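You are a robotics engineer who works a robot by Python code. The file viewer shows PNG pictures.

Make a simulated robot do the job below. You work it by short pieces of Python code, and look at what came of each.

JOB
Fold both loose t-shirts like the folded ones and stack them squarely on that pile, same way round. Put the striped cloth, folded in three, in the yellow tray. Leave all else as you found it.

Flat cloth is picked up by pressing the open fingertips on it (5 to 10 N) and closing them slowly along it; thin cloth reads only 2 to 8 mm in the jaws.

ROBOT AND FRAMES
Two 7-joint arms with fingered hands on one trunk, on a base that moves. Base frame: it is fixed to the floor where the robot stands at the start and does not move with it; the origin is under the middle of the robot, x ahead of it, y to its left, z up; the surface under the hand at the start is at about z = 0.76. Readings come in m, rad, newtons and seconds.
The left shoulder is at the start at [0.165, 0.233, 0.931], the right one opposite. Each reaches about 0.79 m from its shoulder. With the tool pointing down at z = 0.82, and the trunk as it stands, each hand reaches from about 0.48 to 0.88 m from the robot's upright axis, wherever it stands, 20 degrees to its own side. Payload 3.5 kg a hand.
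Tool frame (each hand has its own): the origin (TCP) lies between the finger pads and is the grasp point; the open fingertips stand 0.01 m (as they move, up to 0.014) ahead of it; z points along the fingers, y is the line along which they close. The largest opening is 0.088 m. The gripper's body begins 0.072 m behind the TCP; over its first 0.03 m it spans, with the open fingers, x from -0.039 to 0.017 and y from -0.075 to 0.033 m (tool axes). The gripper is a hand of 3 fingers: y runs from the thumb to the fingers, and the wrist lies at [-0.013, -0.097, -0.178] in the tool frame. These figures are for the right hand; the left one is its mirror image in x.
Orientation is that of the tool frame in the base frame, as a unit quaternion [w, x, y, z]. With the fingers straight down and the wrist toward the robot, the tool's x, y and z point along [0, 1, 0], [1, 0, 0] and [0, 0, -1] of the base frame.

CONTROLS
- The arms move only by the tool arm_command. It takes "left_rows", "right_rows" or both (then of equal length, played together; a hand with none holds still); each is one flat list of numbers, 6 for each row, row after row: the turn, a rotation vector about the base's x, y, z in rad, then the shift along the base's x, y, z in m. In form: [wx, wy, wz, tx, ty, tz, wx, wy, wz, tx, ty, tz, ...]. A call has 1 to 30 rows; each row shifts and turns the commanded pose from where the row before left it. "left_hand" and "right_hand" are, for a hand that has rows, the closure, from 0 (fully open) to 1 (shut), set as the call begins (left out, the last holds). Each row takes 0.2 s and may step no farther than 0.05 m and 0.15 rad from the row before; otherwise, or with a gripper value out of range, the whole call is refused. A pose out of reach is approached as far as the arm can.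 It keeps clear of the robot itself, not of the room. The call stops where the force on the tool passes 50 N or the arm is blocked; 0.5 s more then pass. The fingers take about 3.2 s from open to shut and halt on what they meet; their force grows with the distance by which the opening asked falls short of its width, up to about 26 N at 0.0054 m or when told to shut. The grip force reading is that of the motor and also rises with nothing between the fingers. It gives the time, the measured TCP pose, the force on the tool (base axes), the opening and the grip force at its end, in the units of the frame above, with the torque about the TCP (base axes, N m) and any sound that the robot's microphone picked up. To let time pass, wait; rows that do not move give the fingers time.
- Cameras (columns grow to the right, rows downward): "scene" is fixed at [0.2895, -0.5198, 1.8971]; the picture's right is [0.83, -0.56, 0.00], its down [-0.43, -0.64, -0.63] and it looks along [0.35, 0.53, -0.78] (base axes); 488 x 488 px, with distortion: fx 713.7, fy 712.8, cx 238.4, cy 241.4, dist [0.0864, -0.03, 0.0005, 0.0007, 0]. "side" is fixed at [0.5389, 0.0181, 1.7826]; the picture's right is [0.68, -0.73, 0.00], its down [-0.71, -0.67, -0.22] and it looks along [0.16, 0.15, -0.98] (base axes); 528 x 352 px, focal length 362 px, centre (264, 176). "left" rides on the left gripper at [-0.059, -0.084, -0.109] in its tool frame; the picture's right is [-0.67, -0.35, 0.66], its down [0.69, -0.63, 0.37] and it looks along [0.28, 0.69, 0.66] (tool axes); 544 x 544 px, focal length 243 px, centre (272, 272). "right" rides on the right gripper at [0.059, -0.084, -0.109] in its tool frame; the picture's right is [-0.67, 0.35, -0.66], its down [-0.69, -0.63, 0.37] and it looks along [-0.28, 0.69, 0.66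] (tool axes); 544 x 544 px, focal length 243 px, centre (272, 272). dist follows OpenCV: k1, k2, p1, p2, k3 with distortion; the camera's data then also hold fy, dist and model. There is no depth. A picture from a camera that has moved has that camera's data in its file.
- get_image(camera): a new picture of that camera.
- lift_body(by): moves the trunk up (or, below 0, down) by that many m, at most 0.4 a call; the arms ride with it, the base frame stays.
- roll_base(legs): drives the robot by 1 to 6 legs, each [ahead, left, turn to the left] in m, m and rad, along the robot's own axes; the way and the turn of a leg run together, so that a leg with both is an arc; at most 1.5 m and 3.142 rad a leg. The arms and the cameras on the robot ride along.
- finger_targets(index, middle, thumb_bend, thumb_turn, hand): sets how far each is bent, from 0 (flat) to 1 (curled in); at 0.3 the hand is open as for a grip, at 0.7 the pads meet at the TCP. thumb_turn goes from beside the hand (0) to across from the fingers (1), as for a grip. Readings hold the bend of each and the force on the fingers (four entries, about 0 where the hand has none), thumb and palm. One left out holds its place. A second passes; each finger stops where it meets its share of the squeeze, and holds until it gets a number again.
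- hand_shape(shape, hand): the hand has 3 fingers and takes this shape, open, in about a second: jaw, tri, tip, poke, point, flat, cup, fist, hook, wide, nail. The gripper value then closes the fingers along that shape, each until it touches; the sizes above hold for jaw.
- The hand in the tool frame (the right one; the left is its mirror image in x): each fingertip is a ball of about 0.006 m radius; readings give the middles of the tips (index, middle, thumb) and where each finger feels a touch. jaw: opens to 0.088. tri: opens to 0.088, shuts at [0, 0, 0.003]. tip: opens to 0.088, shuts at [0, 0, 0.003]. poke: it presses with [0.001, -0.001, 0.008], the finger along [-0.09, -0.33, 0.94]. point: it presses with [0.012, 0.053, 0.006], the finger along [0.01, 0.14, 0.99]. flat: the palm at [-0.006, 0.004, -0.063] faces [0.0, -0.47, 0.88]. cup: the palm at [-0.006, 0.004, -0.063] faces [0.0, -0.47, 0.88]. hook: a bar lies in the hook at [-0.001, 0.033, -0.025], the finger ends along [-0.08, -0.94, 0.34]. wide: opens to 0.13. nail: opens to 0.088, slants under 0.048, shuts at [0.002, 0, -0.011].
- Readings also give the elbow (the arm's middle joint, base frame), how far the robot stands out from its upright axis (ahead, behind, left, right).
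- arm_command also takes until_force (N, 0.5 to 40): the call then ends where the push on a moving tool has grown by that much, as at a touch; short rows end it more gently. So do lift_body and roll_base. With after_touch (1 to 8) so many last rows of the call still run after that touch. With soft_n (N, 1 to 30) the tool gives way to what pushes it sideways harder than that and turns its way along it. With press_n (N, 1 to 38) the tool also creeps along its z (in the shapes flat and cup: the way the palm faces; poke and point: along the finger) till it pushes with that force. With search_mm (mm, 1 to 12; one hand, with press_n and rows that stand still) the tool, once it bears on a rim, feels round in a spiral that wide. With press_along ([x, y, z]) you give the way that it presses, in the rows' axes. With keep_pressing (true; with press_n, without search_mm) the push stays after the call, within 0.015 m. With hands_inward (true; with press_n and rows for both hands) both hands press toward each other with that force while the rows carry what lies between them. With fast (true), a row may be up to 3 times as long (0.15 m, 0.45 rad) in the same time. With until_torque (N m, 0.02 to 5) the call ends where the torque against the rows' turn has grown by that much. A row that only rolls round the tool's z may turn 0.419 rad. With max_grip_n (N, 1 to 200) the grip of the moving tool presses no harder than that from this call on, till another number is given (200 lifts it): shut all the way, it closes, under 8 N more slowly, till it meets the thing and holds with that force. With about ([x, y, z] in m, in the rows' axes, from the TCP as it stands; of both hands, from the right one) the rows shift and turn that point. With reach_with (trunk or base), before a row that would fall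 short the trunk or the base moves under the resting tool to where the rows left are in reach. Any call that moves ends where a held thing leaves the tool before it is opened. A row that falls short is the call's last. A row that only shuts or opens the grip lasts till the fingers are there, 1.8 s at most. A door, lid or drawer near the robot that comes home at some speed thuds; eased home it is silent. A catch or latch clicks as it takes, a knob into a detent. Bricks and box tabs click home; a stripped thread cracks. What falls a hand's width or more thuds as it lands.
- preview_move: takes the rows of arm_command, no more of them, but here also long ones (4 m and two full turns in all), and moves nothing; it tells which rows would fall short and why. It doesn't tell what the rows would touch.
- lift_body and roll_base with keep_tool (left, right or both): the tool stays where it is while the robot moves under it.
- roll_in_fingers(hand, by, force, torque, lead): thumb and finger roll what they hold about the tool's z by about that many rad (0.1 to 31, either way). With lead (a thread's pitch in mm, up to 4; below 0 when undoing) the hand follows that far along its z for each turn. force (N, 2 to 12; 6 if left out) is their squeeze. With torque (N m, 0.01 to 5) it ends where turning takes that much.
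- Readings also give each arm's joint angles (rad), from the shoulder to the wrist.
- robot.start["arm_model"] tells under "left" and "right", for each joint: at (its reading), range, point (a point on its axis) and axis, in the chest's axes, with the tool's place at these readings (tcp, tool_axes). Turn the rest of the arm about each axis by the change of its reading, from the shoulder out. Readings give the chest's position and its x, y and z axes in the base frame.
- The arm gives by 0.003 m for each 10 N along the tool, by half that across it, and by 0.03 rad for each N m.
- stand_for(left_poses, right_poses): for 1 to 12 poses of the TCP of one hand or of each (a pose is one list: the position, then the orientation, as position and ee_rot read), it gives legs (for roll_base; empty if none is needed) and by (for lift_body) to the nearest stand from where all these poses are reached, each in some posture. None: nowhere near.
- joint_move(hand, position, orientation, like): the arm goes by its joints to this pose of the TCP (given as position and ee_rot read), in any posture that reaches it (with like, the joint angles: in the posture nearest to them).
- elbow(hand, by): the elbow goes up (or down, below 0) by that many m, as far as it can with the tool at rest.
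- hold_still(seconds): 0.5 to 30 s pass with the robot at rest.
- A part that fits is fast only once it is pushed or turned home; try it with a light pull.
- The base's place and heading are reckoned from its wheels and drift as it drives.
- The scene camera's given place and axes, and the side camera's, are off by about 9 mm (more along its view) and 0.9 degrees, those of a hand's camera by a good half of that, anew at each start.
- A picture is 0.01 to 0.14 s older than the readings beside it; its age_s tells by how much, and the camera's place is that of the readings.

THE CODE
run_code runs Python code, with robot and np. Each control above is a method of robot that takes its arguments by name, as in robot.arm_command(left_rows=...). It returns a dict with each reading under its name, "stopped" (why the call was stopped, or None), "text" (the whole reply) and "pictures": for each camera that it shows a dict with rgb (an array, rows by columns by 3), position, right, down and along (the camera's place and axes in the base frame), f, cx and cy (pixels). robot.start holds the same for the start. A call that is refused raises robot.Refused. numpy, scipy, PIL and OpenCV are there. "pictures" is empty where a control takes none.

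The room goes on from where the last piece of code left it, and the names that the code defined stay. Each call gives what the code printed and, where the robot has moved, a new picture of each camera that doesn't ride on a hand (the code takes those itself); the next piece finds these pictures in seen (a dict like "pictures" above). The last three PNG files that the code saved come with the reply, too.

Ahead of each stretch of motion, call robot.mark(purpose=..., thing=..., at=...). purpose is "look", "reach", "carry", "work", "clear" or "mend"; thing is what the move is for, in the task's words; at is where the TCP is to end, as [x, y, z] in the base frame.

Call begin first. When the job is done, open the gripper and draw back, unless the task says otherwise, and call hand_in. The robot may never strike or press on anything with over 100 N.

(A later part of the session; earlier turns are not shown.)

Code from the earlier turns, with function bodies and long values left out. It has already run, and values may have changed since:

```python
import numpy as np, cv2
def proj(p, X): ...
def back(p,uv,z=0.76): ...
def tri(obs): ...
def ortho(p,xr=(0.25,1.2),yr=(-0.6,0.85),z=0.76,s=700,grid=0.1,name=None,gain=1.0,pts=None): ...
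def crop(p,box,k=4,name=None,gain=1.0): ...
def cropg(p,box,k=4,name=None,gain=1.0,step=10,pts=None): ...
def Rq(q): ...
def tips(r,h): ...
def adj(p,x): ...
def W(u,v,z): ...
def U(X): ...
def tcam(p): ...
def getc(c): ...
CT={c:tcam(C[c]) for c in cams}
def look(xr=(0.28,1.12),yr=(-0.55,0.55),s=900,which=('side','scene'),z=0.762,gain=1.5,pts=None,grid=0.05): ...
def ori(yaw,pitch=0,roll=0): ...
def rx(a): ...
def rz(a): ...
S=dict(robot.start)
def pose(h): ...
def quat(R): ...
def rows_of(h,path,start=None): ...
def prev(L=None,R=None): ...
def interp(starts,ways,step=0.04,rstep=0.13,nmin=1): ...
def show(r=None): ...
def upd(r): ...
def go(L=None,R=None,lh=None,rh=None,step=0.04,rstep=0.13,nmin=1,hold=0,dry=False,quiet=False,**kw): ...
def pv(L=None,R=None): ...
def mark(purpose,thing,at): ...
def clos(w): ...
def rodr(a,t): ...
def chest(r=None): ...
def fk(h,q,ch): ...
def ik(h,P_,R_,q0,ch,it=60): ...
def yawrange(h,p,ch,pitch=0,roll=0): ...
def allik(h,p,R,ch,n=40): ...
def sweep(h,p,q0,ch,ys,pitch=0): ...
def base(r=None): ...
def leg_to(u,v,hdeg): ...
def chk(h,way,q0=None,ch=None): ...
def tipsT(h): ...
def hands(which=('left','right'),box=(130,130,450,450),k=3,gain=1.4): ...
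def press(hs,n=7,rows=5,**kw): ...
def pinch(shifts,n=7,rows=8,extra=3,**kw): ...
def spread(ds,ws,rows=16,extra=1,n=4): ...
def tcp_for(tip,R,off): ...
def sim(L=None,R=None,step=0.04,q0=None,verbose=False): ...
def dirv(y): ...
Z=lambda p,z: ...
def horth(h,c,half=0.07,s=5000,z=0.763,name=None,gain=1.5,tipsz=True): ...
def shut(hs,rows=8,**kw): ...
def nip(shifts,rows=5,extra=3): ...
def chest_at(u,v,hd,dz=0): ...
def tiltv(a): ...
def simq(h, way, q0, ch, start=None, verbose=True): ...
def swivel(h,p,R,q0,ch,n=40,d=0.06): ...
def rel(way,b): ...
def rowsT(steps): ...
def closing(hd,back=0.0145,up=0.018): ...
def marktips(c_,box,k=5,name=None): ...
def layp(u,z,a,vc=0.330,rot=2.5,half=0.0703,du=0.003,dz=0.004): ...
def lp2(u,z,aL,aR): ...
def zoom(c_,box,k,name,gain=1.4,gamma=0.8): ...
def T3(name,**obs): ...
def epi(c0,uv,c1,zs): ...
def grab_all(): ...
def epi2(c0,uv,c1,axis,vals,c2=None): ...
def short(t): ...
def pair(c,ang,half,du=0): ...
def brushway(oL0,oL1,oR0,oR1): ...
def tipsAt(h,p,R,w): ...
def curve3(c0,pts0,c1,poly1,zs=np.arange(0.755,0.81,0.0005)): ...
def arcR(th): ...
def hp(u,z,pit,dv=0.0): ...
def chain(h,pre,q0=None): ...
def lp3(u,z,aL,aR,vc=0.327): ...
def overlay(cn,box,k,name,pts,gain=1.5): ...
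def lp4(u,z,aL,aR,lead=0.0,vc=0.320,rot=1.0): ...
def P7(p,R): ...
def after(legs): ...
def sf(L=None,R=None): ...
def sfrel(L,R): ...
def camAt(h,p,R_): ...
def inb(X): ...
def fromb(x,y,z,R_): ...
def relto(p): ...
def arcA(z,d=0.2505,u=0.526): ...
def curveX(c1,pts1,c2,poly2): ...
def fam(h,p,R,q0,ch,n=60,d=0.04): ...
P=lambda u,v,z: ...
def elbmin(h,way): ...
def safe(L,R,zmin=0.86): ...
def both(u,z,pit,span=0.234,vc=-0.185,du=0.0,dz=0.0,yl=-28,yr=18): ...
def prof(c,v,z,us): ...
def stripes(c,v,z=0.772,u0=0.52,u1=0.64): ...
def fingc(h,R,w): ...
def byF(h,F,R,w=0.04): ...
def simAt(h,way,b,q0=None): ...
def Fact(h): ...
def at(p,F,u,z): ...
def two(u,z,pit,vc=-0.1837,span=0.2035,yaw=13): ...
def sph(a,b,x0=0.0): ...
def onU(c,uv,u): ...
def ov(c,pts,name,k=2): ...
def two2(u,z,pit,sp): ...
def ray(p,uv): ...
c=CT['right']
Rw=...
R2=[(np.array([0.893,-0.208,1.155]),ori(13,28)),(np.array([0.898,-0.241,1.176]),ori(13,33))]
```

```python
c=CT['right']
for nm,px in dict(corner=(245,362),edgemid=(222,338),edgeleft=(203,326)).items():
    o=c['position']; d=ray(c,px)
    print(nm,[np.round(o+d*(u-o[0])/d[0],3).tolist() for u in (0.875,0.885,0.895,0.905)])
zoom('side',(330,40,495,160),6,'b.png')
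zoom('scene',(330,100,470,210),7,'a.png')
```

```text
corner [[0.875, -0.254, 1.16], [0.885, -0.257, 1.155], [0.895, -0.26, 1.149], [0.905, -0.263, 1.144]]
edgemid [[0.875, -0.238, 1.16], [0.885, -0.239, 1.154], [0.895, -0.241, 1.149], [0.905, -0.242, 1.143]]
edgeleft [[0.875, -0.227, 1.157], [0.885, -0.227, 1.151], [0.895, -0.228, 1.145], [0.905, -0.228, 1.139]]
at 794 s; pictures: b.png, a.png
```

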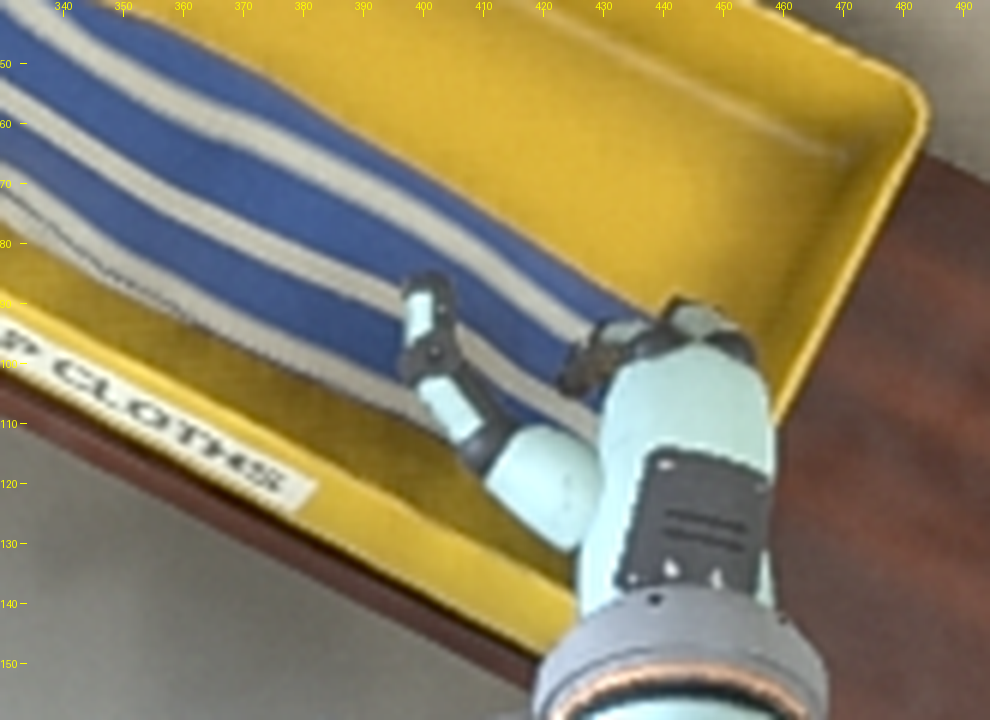

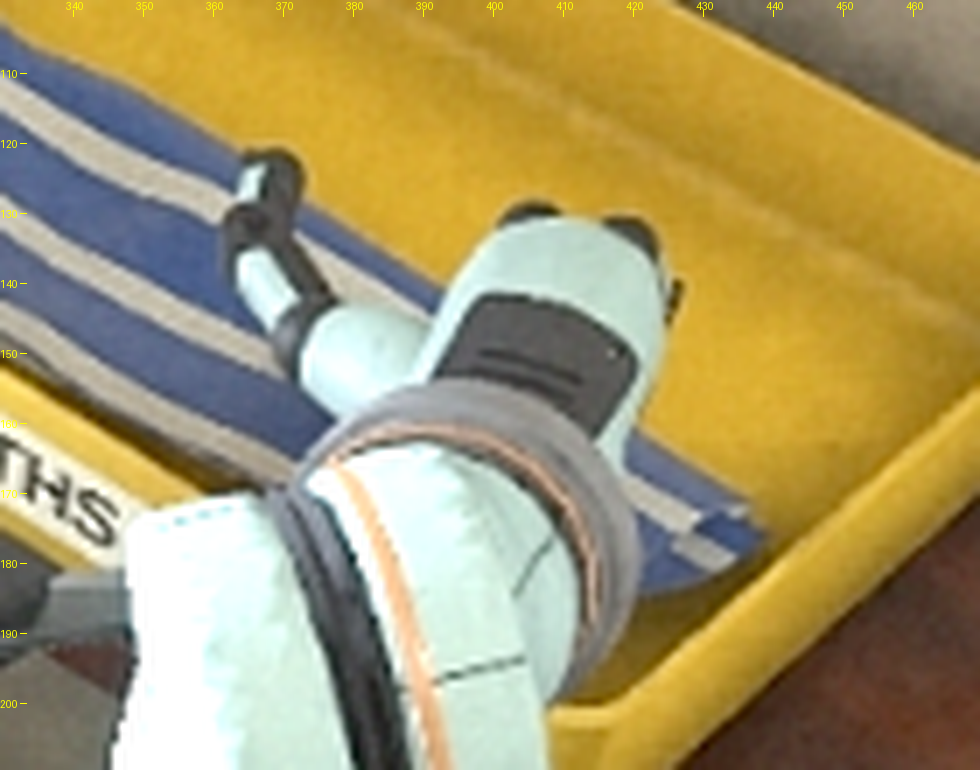

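```python
Rw=[(np.array([0.892,-0.243,1.158]),ori(13,30)),(np.array([0.886,-0.243,1.147]),ori(13,27)),(np.array([0.880,-0.243,1.1365]),ori(13,25))]
R2=[(np.array([0.880,-0.243,1.155]),ori(13,27)),(np.array([0.882,-0.24,1.195]),ori(13,33))]
if safe(None,Rw+R2):
    mark('work','striped cloth: pat the corner flat',Rw[-1][0])
    go(R=Rw[:1],step=0.012,quiet=True)
    r=go(R=Rw[1:],step=0.006,until_force=6,hold=2)
    print(tipsT('right'))
    mark('clear','striped cloth',R2[-1][0])
    go(R=R2,step=0.018)
grab_all()
zoom('right',(100,200,340,440),4,'a.png')
zoom('side',(255,0,495,160),5,'b.png')
zoom('scene',(200,20,488,260),4,'c.png')
```

```text
right elbow min 1.057; OK
t=796.1 stopped=None
 left: p=[ 0.892  -0.0083  1.1918] F=[0.5 0.8 0.9] w=0.0295 g=0.0 ff=[0.0, 0.1, 0.0, 0.0, 0.0, 0.1] elb=[0.508 0.132 1.106] q=[ 2.49  0.71 -0.97  0.61  1.5  -1.26  0.62]
 right: p=[ 0.8801 -0.2432  1.1361] F=[-0.5 -0.3  1.5] w=0.0653 g=0.0 ff=[0.0, 0.0, 0.0, 0.1, 0.1, 0.0] elb=[ 0.527 -0.367  1.058] q=[ 2.29  0.61 -0.42  0.72  1.22 -1.61  0.65] ["right joints allow a turn about the tool's z of: [0.698, -0.349]", 'stops so far: 2']
[[ 0.8855 -0.2369  1.1362]
 [ 0.8885 -0.2505  1.1365]
 [ 0.8658 -0.1794  1.1884]]
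t=797.7 stopped=None
 left: p=[ 0.8921 -0.0081  1.1915] F=[ 1.1 -0.1  1.4] w=0.0295 g=0.1 ff=[0.1, 0.0, 0.0, 0.1, 0.1, 0.1] elb=[0.509 0.132 1.106] q=[ 2.49  0.71 -0.97  0.61  1.5  -1.26  0.61]
 right: p=[ 0.8826 -0.24    1.1952] F=[-1.   1.   0.2] w=0.0653 g=0.1 ff=[0.0, 0.0, 0.0, 0.1, 0.0, 0.0] elb=[ 0.51  -0.35   1.093] q=[ 2.42  0.58 -0.43  0.56  1.13 -1.44  0.54] ["right joints allow a turn about the tool's z of: [0.524, -0.175]", 'stops so far: 2']
at 798 s; pictures: scene, side, a.png, b.png, c.png
```

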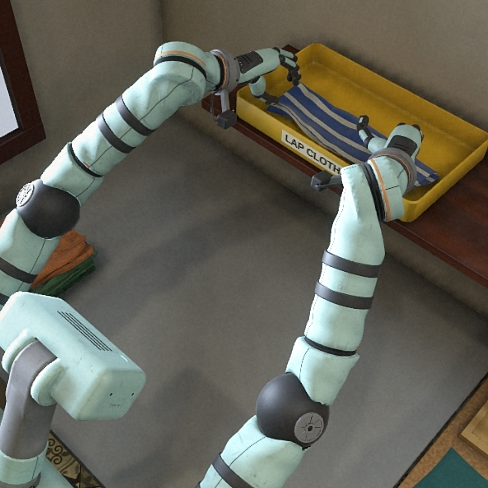

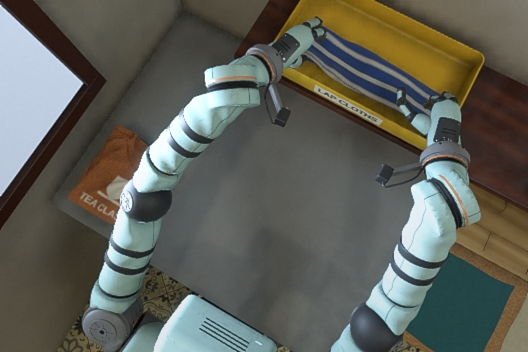

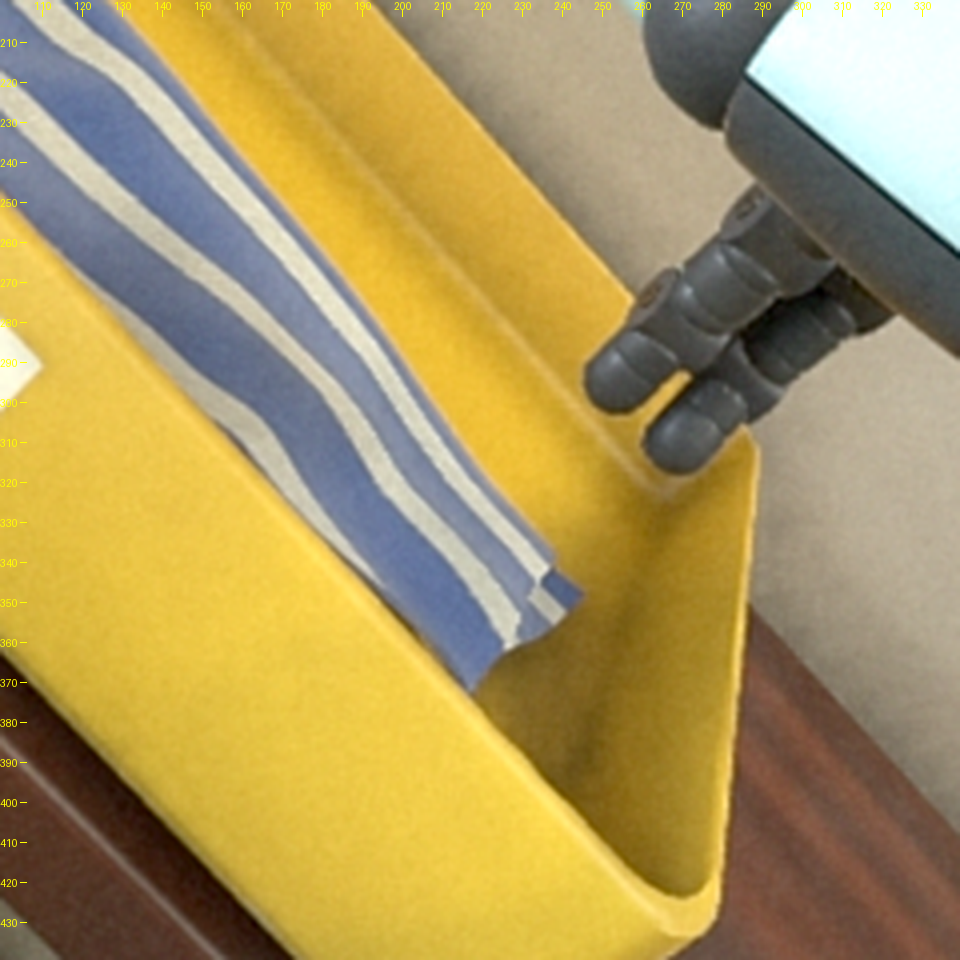

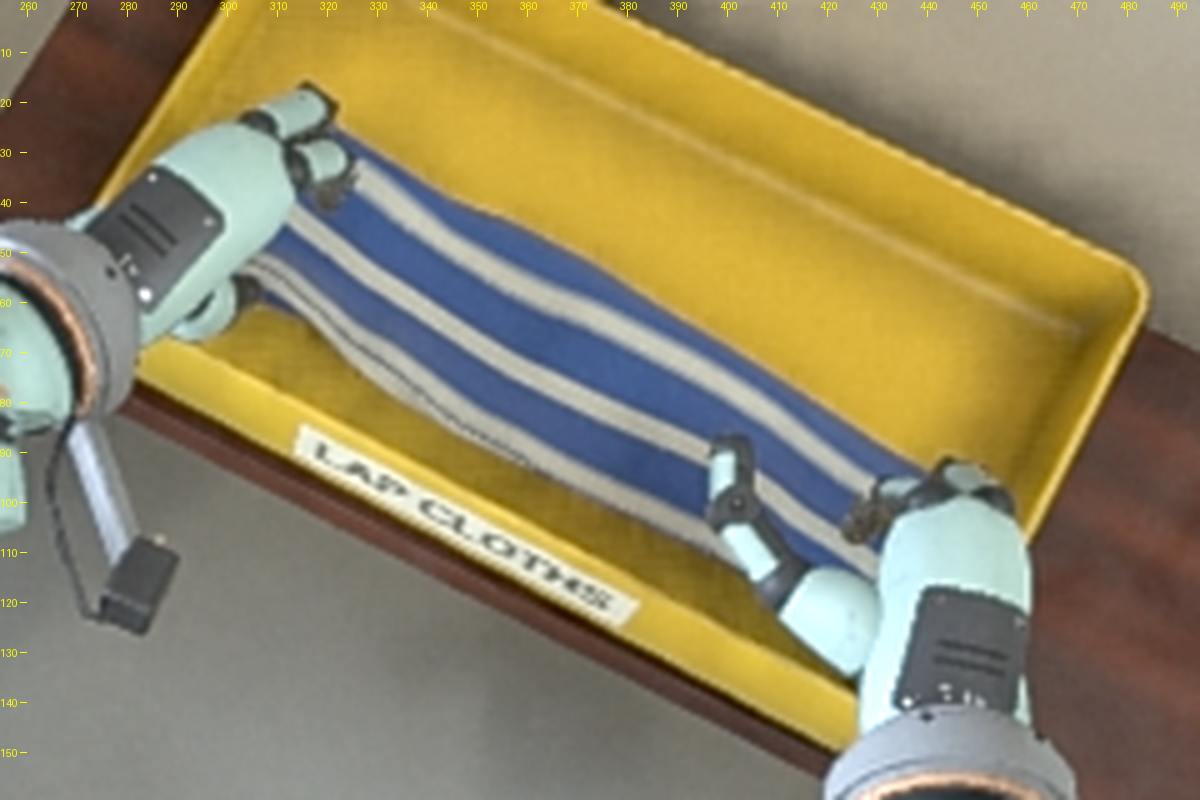

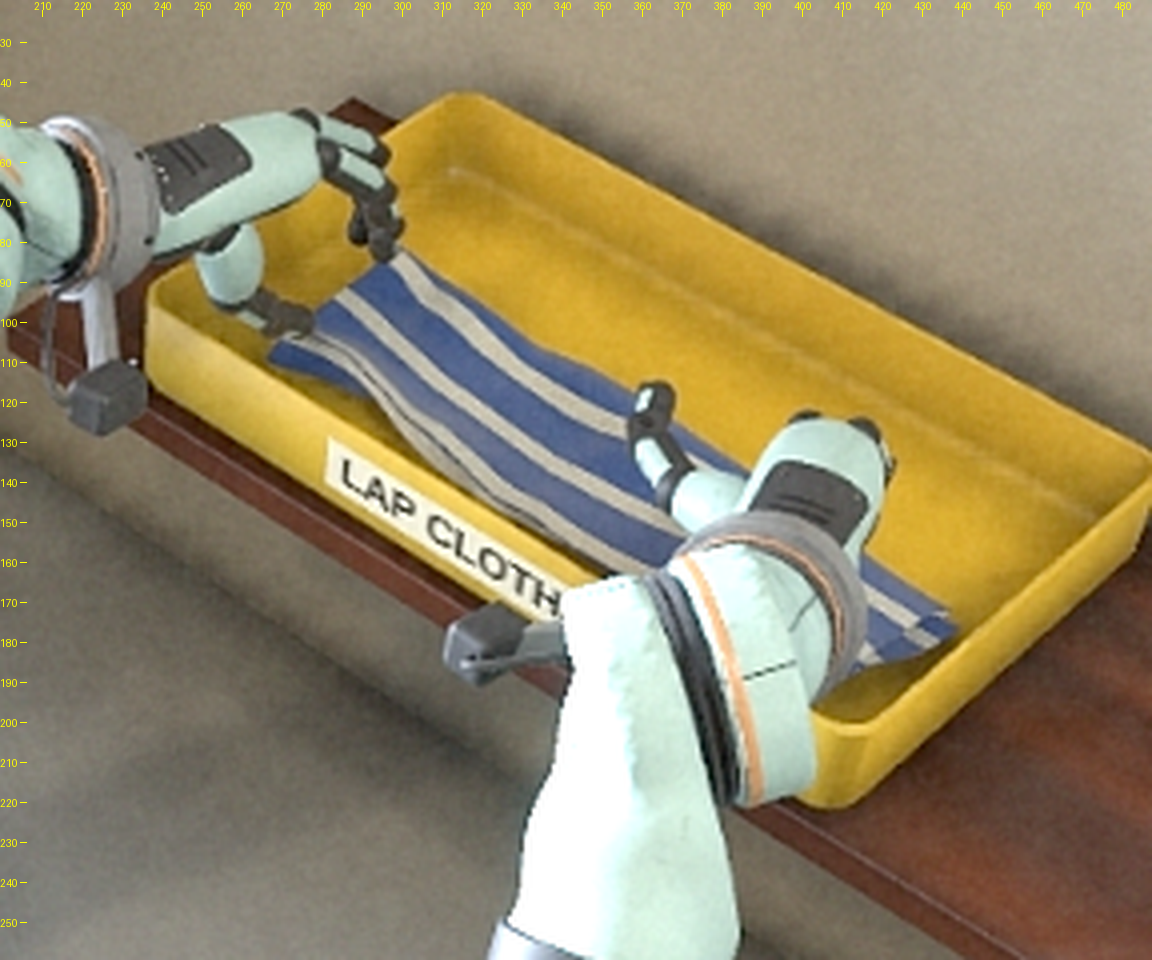

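```python
L1=[(np.array([0.872,-0.008,1.218]),ori(-13,36)),(np.array([0.82,0.0,1.24]),ori(-12,36))]
R1=[(np.array([0.866,-0.240,1.218]),ori(13,36)),(np.array([0.82,-0.245,1.24]),ori(12,36))]
L2=[(np.array([0.72,0.02,1.22]),ori(-8,38))]
R2=[(np.array([0.72,-0.26,1.22]),ori(8,38))]
sim(L1+L2,R1+R2)
if safe(L1+L2,R1+R2,0.92):
    mark('clear','striped cloth and yellow tray',R2[-1][0])
    r=go(L=L1,R=R1,step=0.03,quiet=True)
    if not r['stopped']:
        go(L=L2,R=R2,lh=0,rh=0,step=0.025)
print(S['right_bend'],S['left_bend'],S['right_shape'])
```

```text
left: maxerr 0.000 elbow zmin 1.111 v[0.14,0.26] end [0.46 0.26 1.11] wrist zmin 1.30 zmax 1.33 umax 0.70 vmax 0.06 qend [ 2.52  1.17 -0.99  1.56  1.65 -1.72  1.35] q4[0.66,1.56]
 right: maxerr 0.000 elbow zmin 1.047 v[-0.43,-0.36] end [ 0.52 -0.43  1.05] wrist zmin 1.30 zmax 1.33 umax 0.69 vmax -0.29 qend [ 2.21  0.81 -0.33  1.53  1.46 -2.18  1.3 ] q4[0.66,1.53]
6 rows: every row is in reach
left elbow min 1.106; right elbow min 1.048; OK
t=801.5 stopped=None
 left: p=[0.721  0.0194 1.2206] F=[-0.1 -0.7 -0.8] w=0.0832 g=0.0 ff=[0.1, 0.1, 0.0, 0.1, 0.0, 0.0] elb=[0.455 0.26  1.115] q=[ 2.54  1.18 -1.01  1.56  1.66 -1.71  1.35]
 right: p=[ 0.72   -0.2605  1.2195] F=[-0.1  0.2  0.6] w=0.0814 g=0.0 ff=[0.0, 0.1, 0.0, 0.0, 0.0, 0.1] elb=[ 0.514 -0.439  1.053] q=[ 2.22  0.84 -0.35  1.53  1.49 -2.17  1.32] ["left joints allow a turn about the tool's z of: [1.745, -1.396]", "right joints allow a turn about the tool's z of: [1.396, -1.745]", 'stops so far: 2']
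[0.3, 0.3, 0.37, 0.97] [0.3, 0.3, 0.34, 0.97] jaw
at 801 s; pictures: scene, side
```

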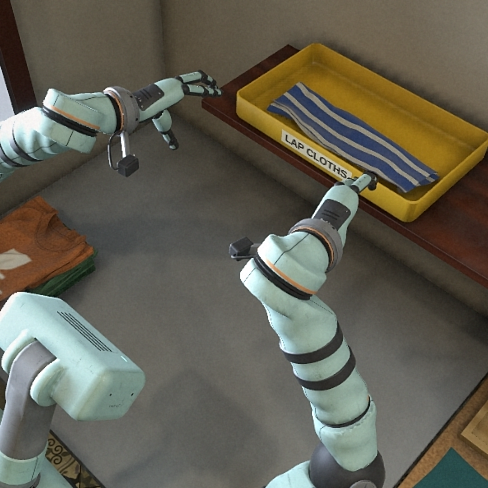

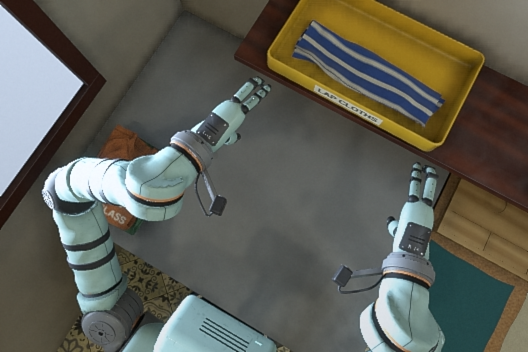

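```python
grab_all()
zoom('side',(255,0,495,160),5,'b.png')
pr,_=pose('right')
mark('clear','table: draw back from the finished work',(pr[0]-0.3,pr[1],pr[2]))
r=upd(robot.roll_base(legs=[[-0.30,0,0]])); show(r); print(base())
grab_all()
zoom('scene',(0,0,488,488),2,'a.png',gain=1.3)
zoom('side',(0,0,528,352),2,'c.png',gain=1.3)
```

```text
t=806.2 stopped=None
 left: p=[0.4268 0.0211 1.2201] F=[-0.3 -0.7  0.9] w=0.0832 g=0.0 ff=[0.0, 0.0, 0.1, 0.0, 0.0, 0.1] elb=[0.161 0.263 1.115] q=[ 2.54  1.18 -1.01  1.56  1.66 -1.71  1.35]
 right: p=[ 0.4247 -0.2586  1.2191] F=[0.7 2.  1.2] w=0.0814 g=0.0 ff=[0.0, 0.0, 0.1, 0.0, 0.0, 0.1] elb=[ 0.218 -0.437  1.053] q=[ 2.22  0.84 -0.35  1.53  1.49 -2.17  1.32] ['stops so far: 2']
(np.float64(-0.20953203642765597), np.float64(-0.11061996072354865), np.float64(-1.045998963713465))
at 806 s; pictures: scene, side, b.png, a.png, c.png
```

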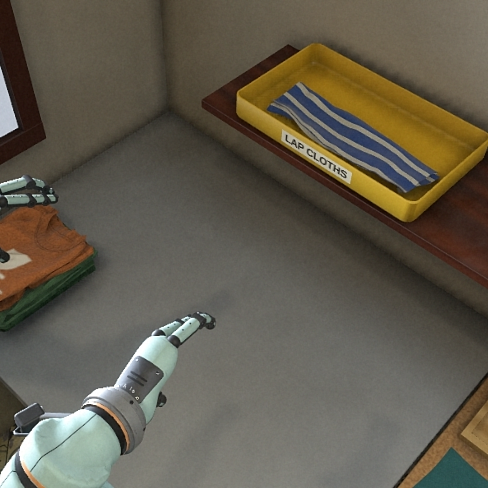

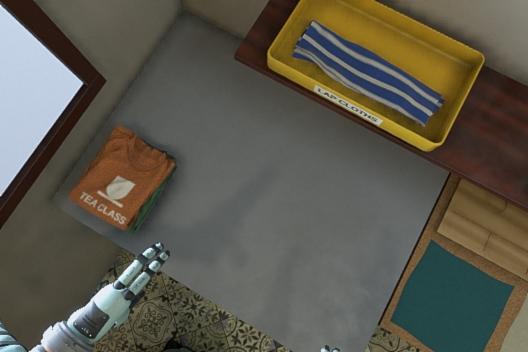

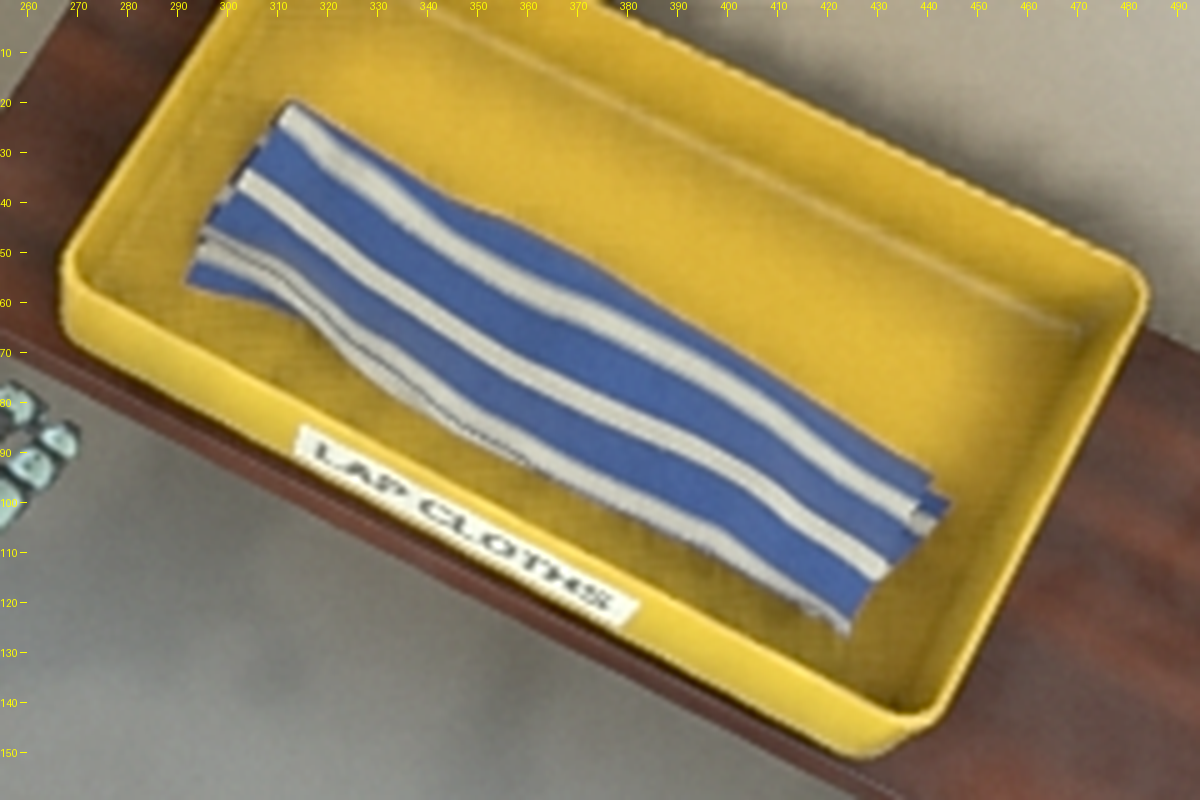

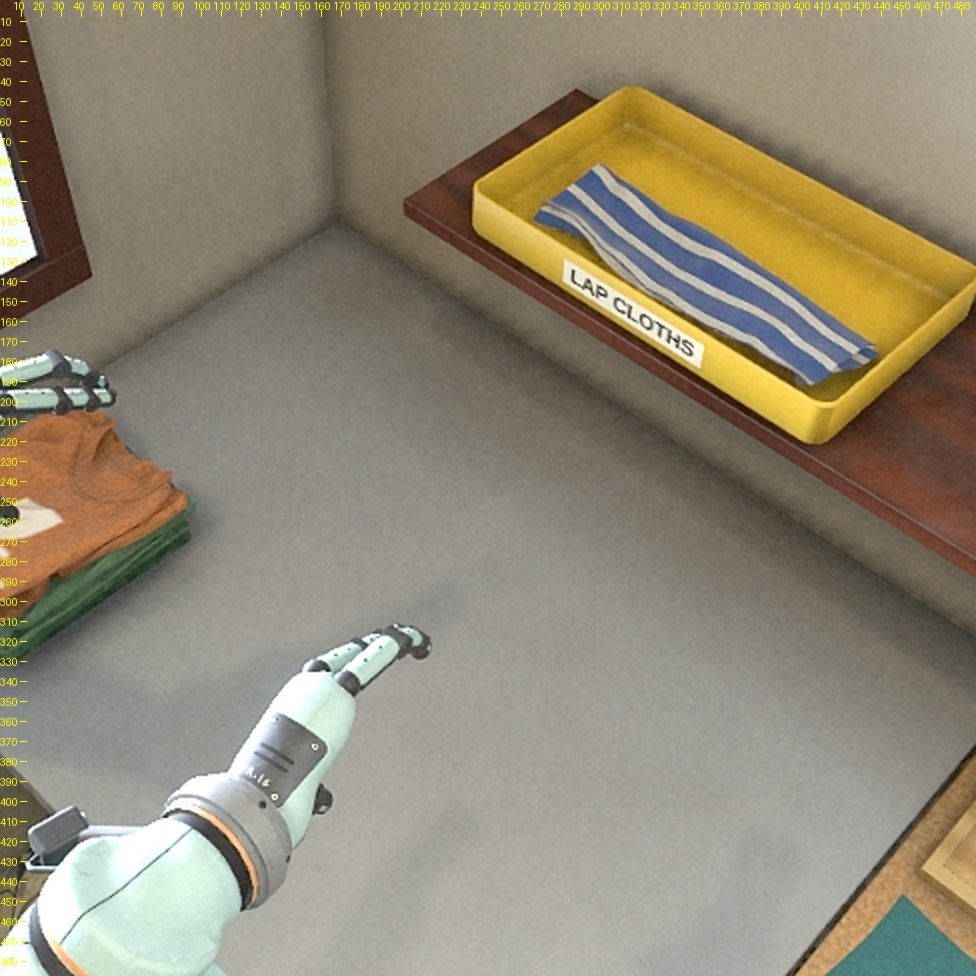

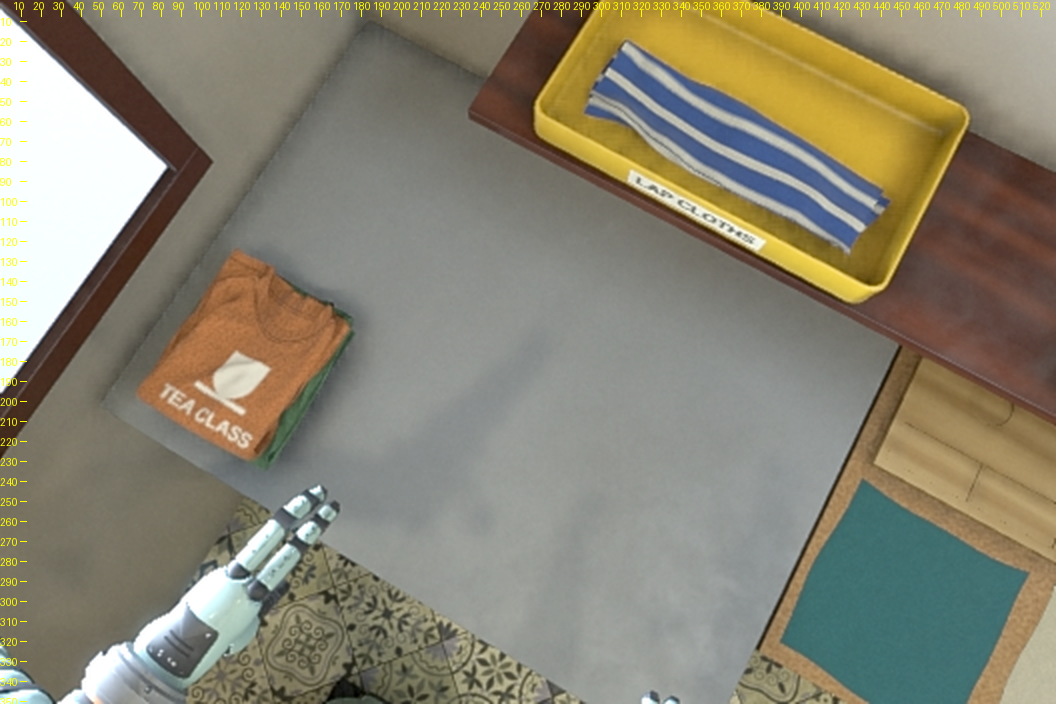

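```python
from PIL import Image
s0=robot.start['pictures']
for cam,nm in (('side','a.png'),('scene','b.png')):
    a=np.hstack([s0[cam]['rgb'],CT[cam]['rgb']]) if cam=='scene' else np.vstack([s0[cam]['rgb'],CT[cam]['rgb']])
    a=(np.clip(a/255*1.3,0,1)**0.85*255).astype(np.uint8)
    im=Image.fromarray(a); im.resize((int(im.width*1.7),int(im.height*1.7)),Image.LANCZOS).save(nm)
box=(50,110,200,250)
a=np.hstack([s0['side']['rgb'][box[1]:box[3],box[0]:box[2]],CT['side']['rgb'][box[1]:box[3],box[0]:box[2]]])
a=(np.clip(a/255*1.4,0,1)**0.8*255).astype(np.uint8)
im=Image.fromarray(a); im.resize((im.width*5,im.height*5),Image.LANCZOS).save('c.png')
```

```text
at 806 s; pictures: a.png, b.png, c.png
```

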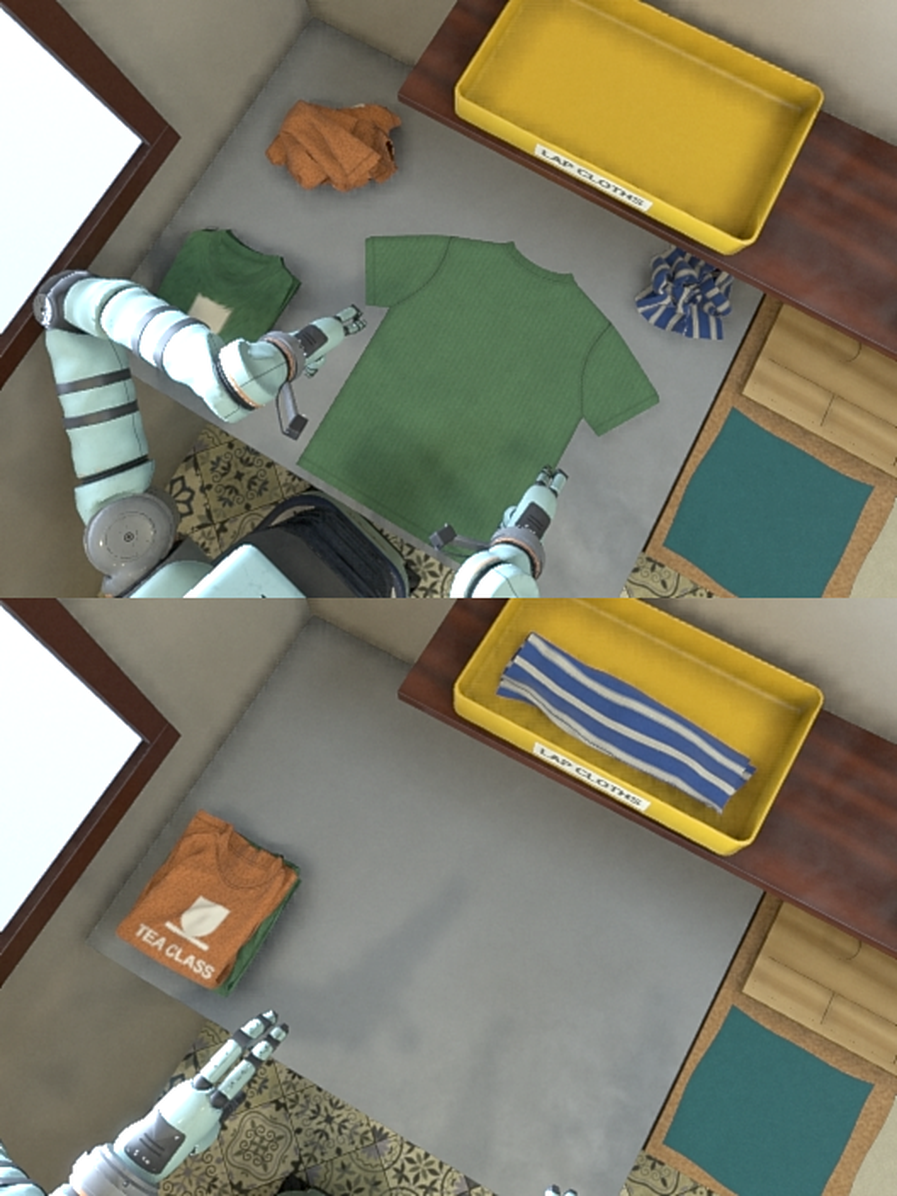

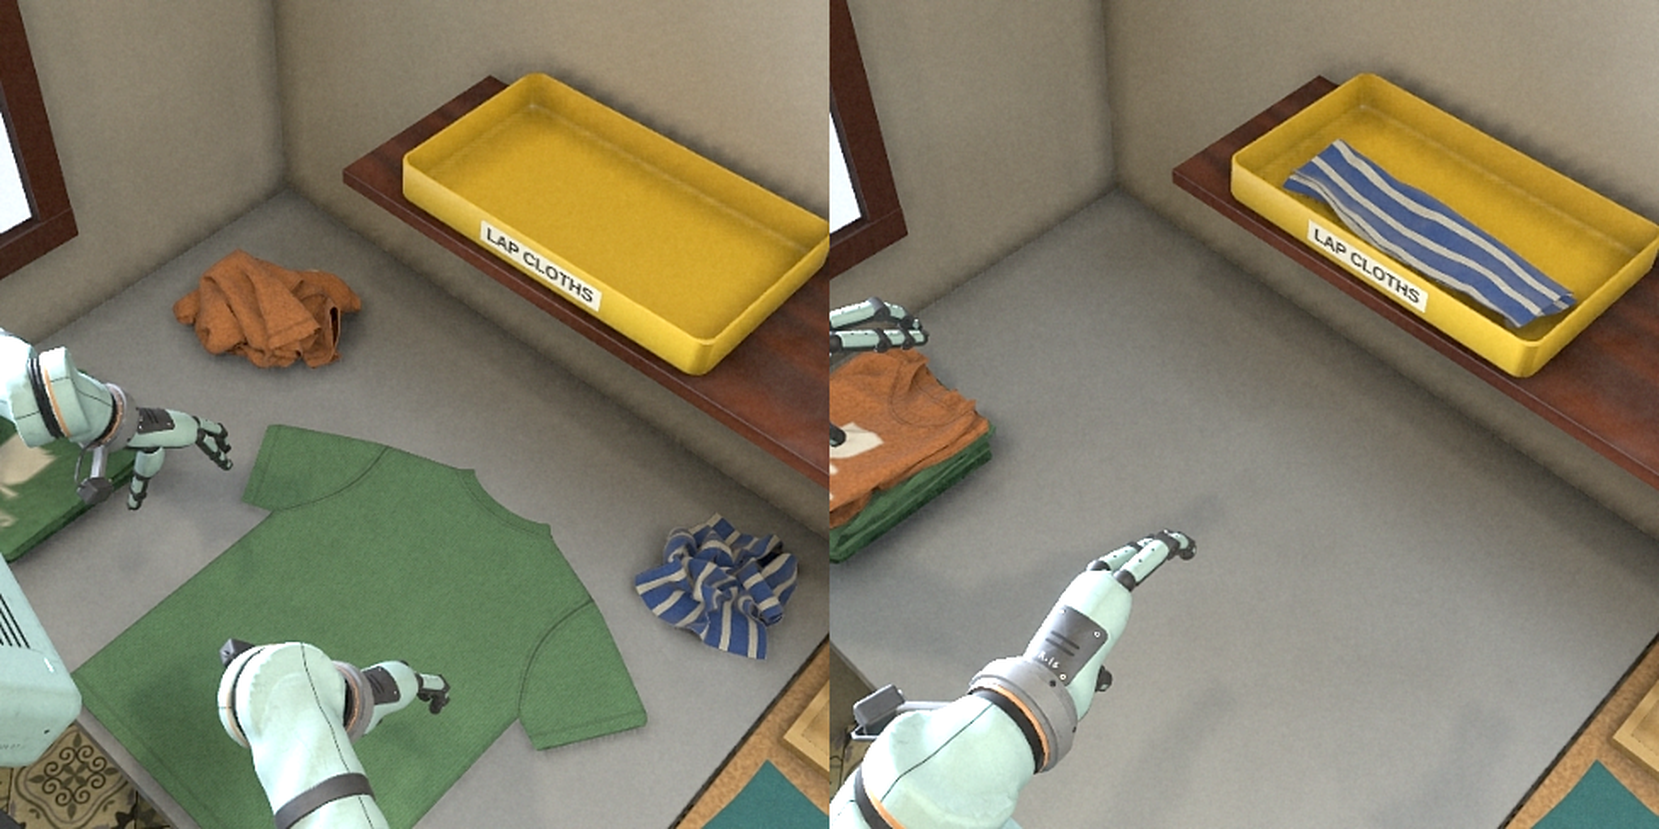

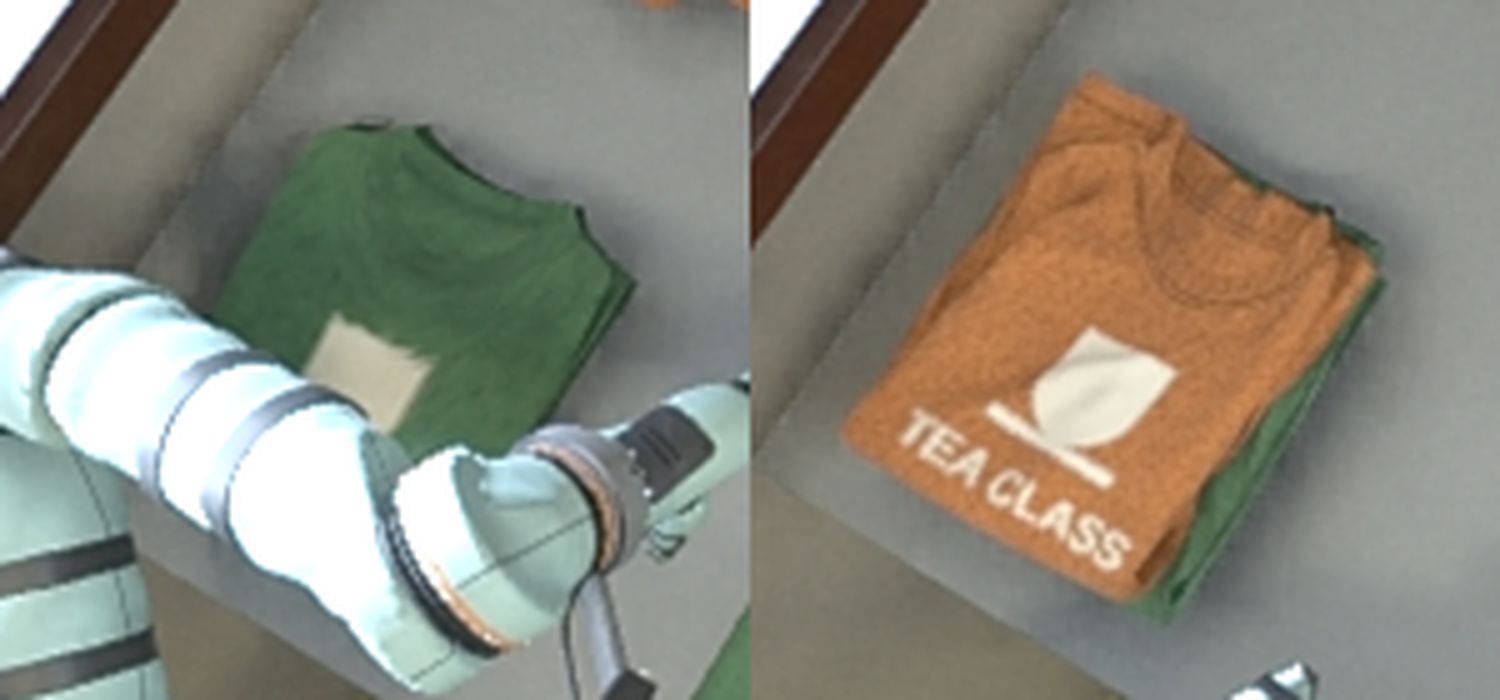

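Request:
hand_in()

```text
Handed in.
```

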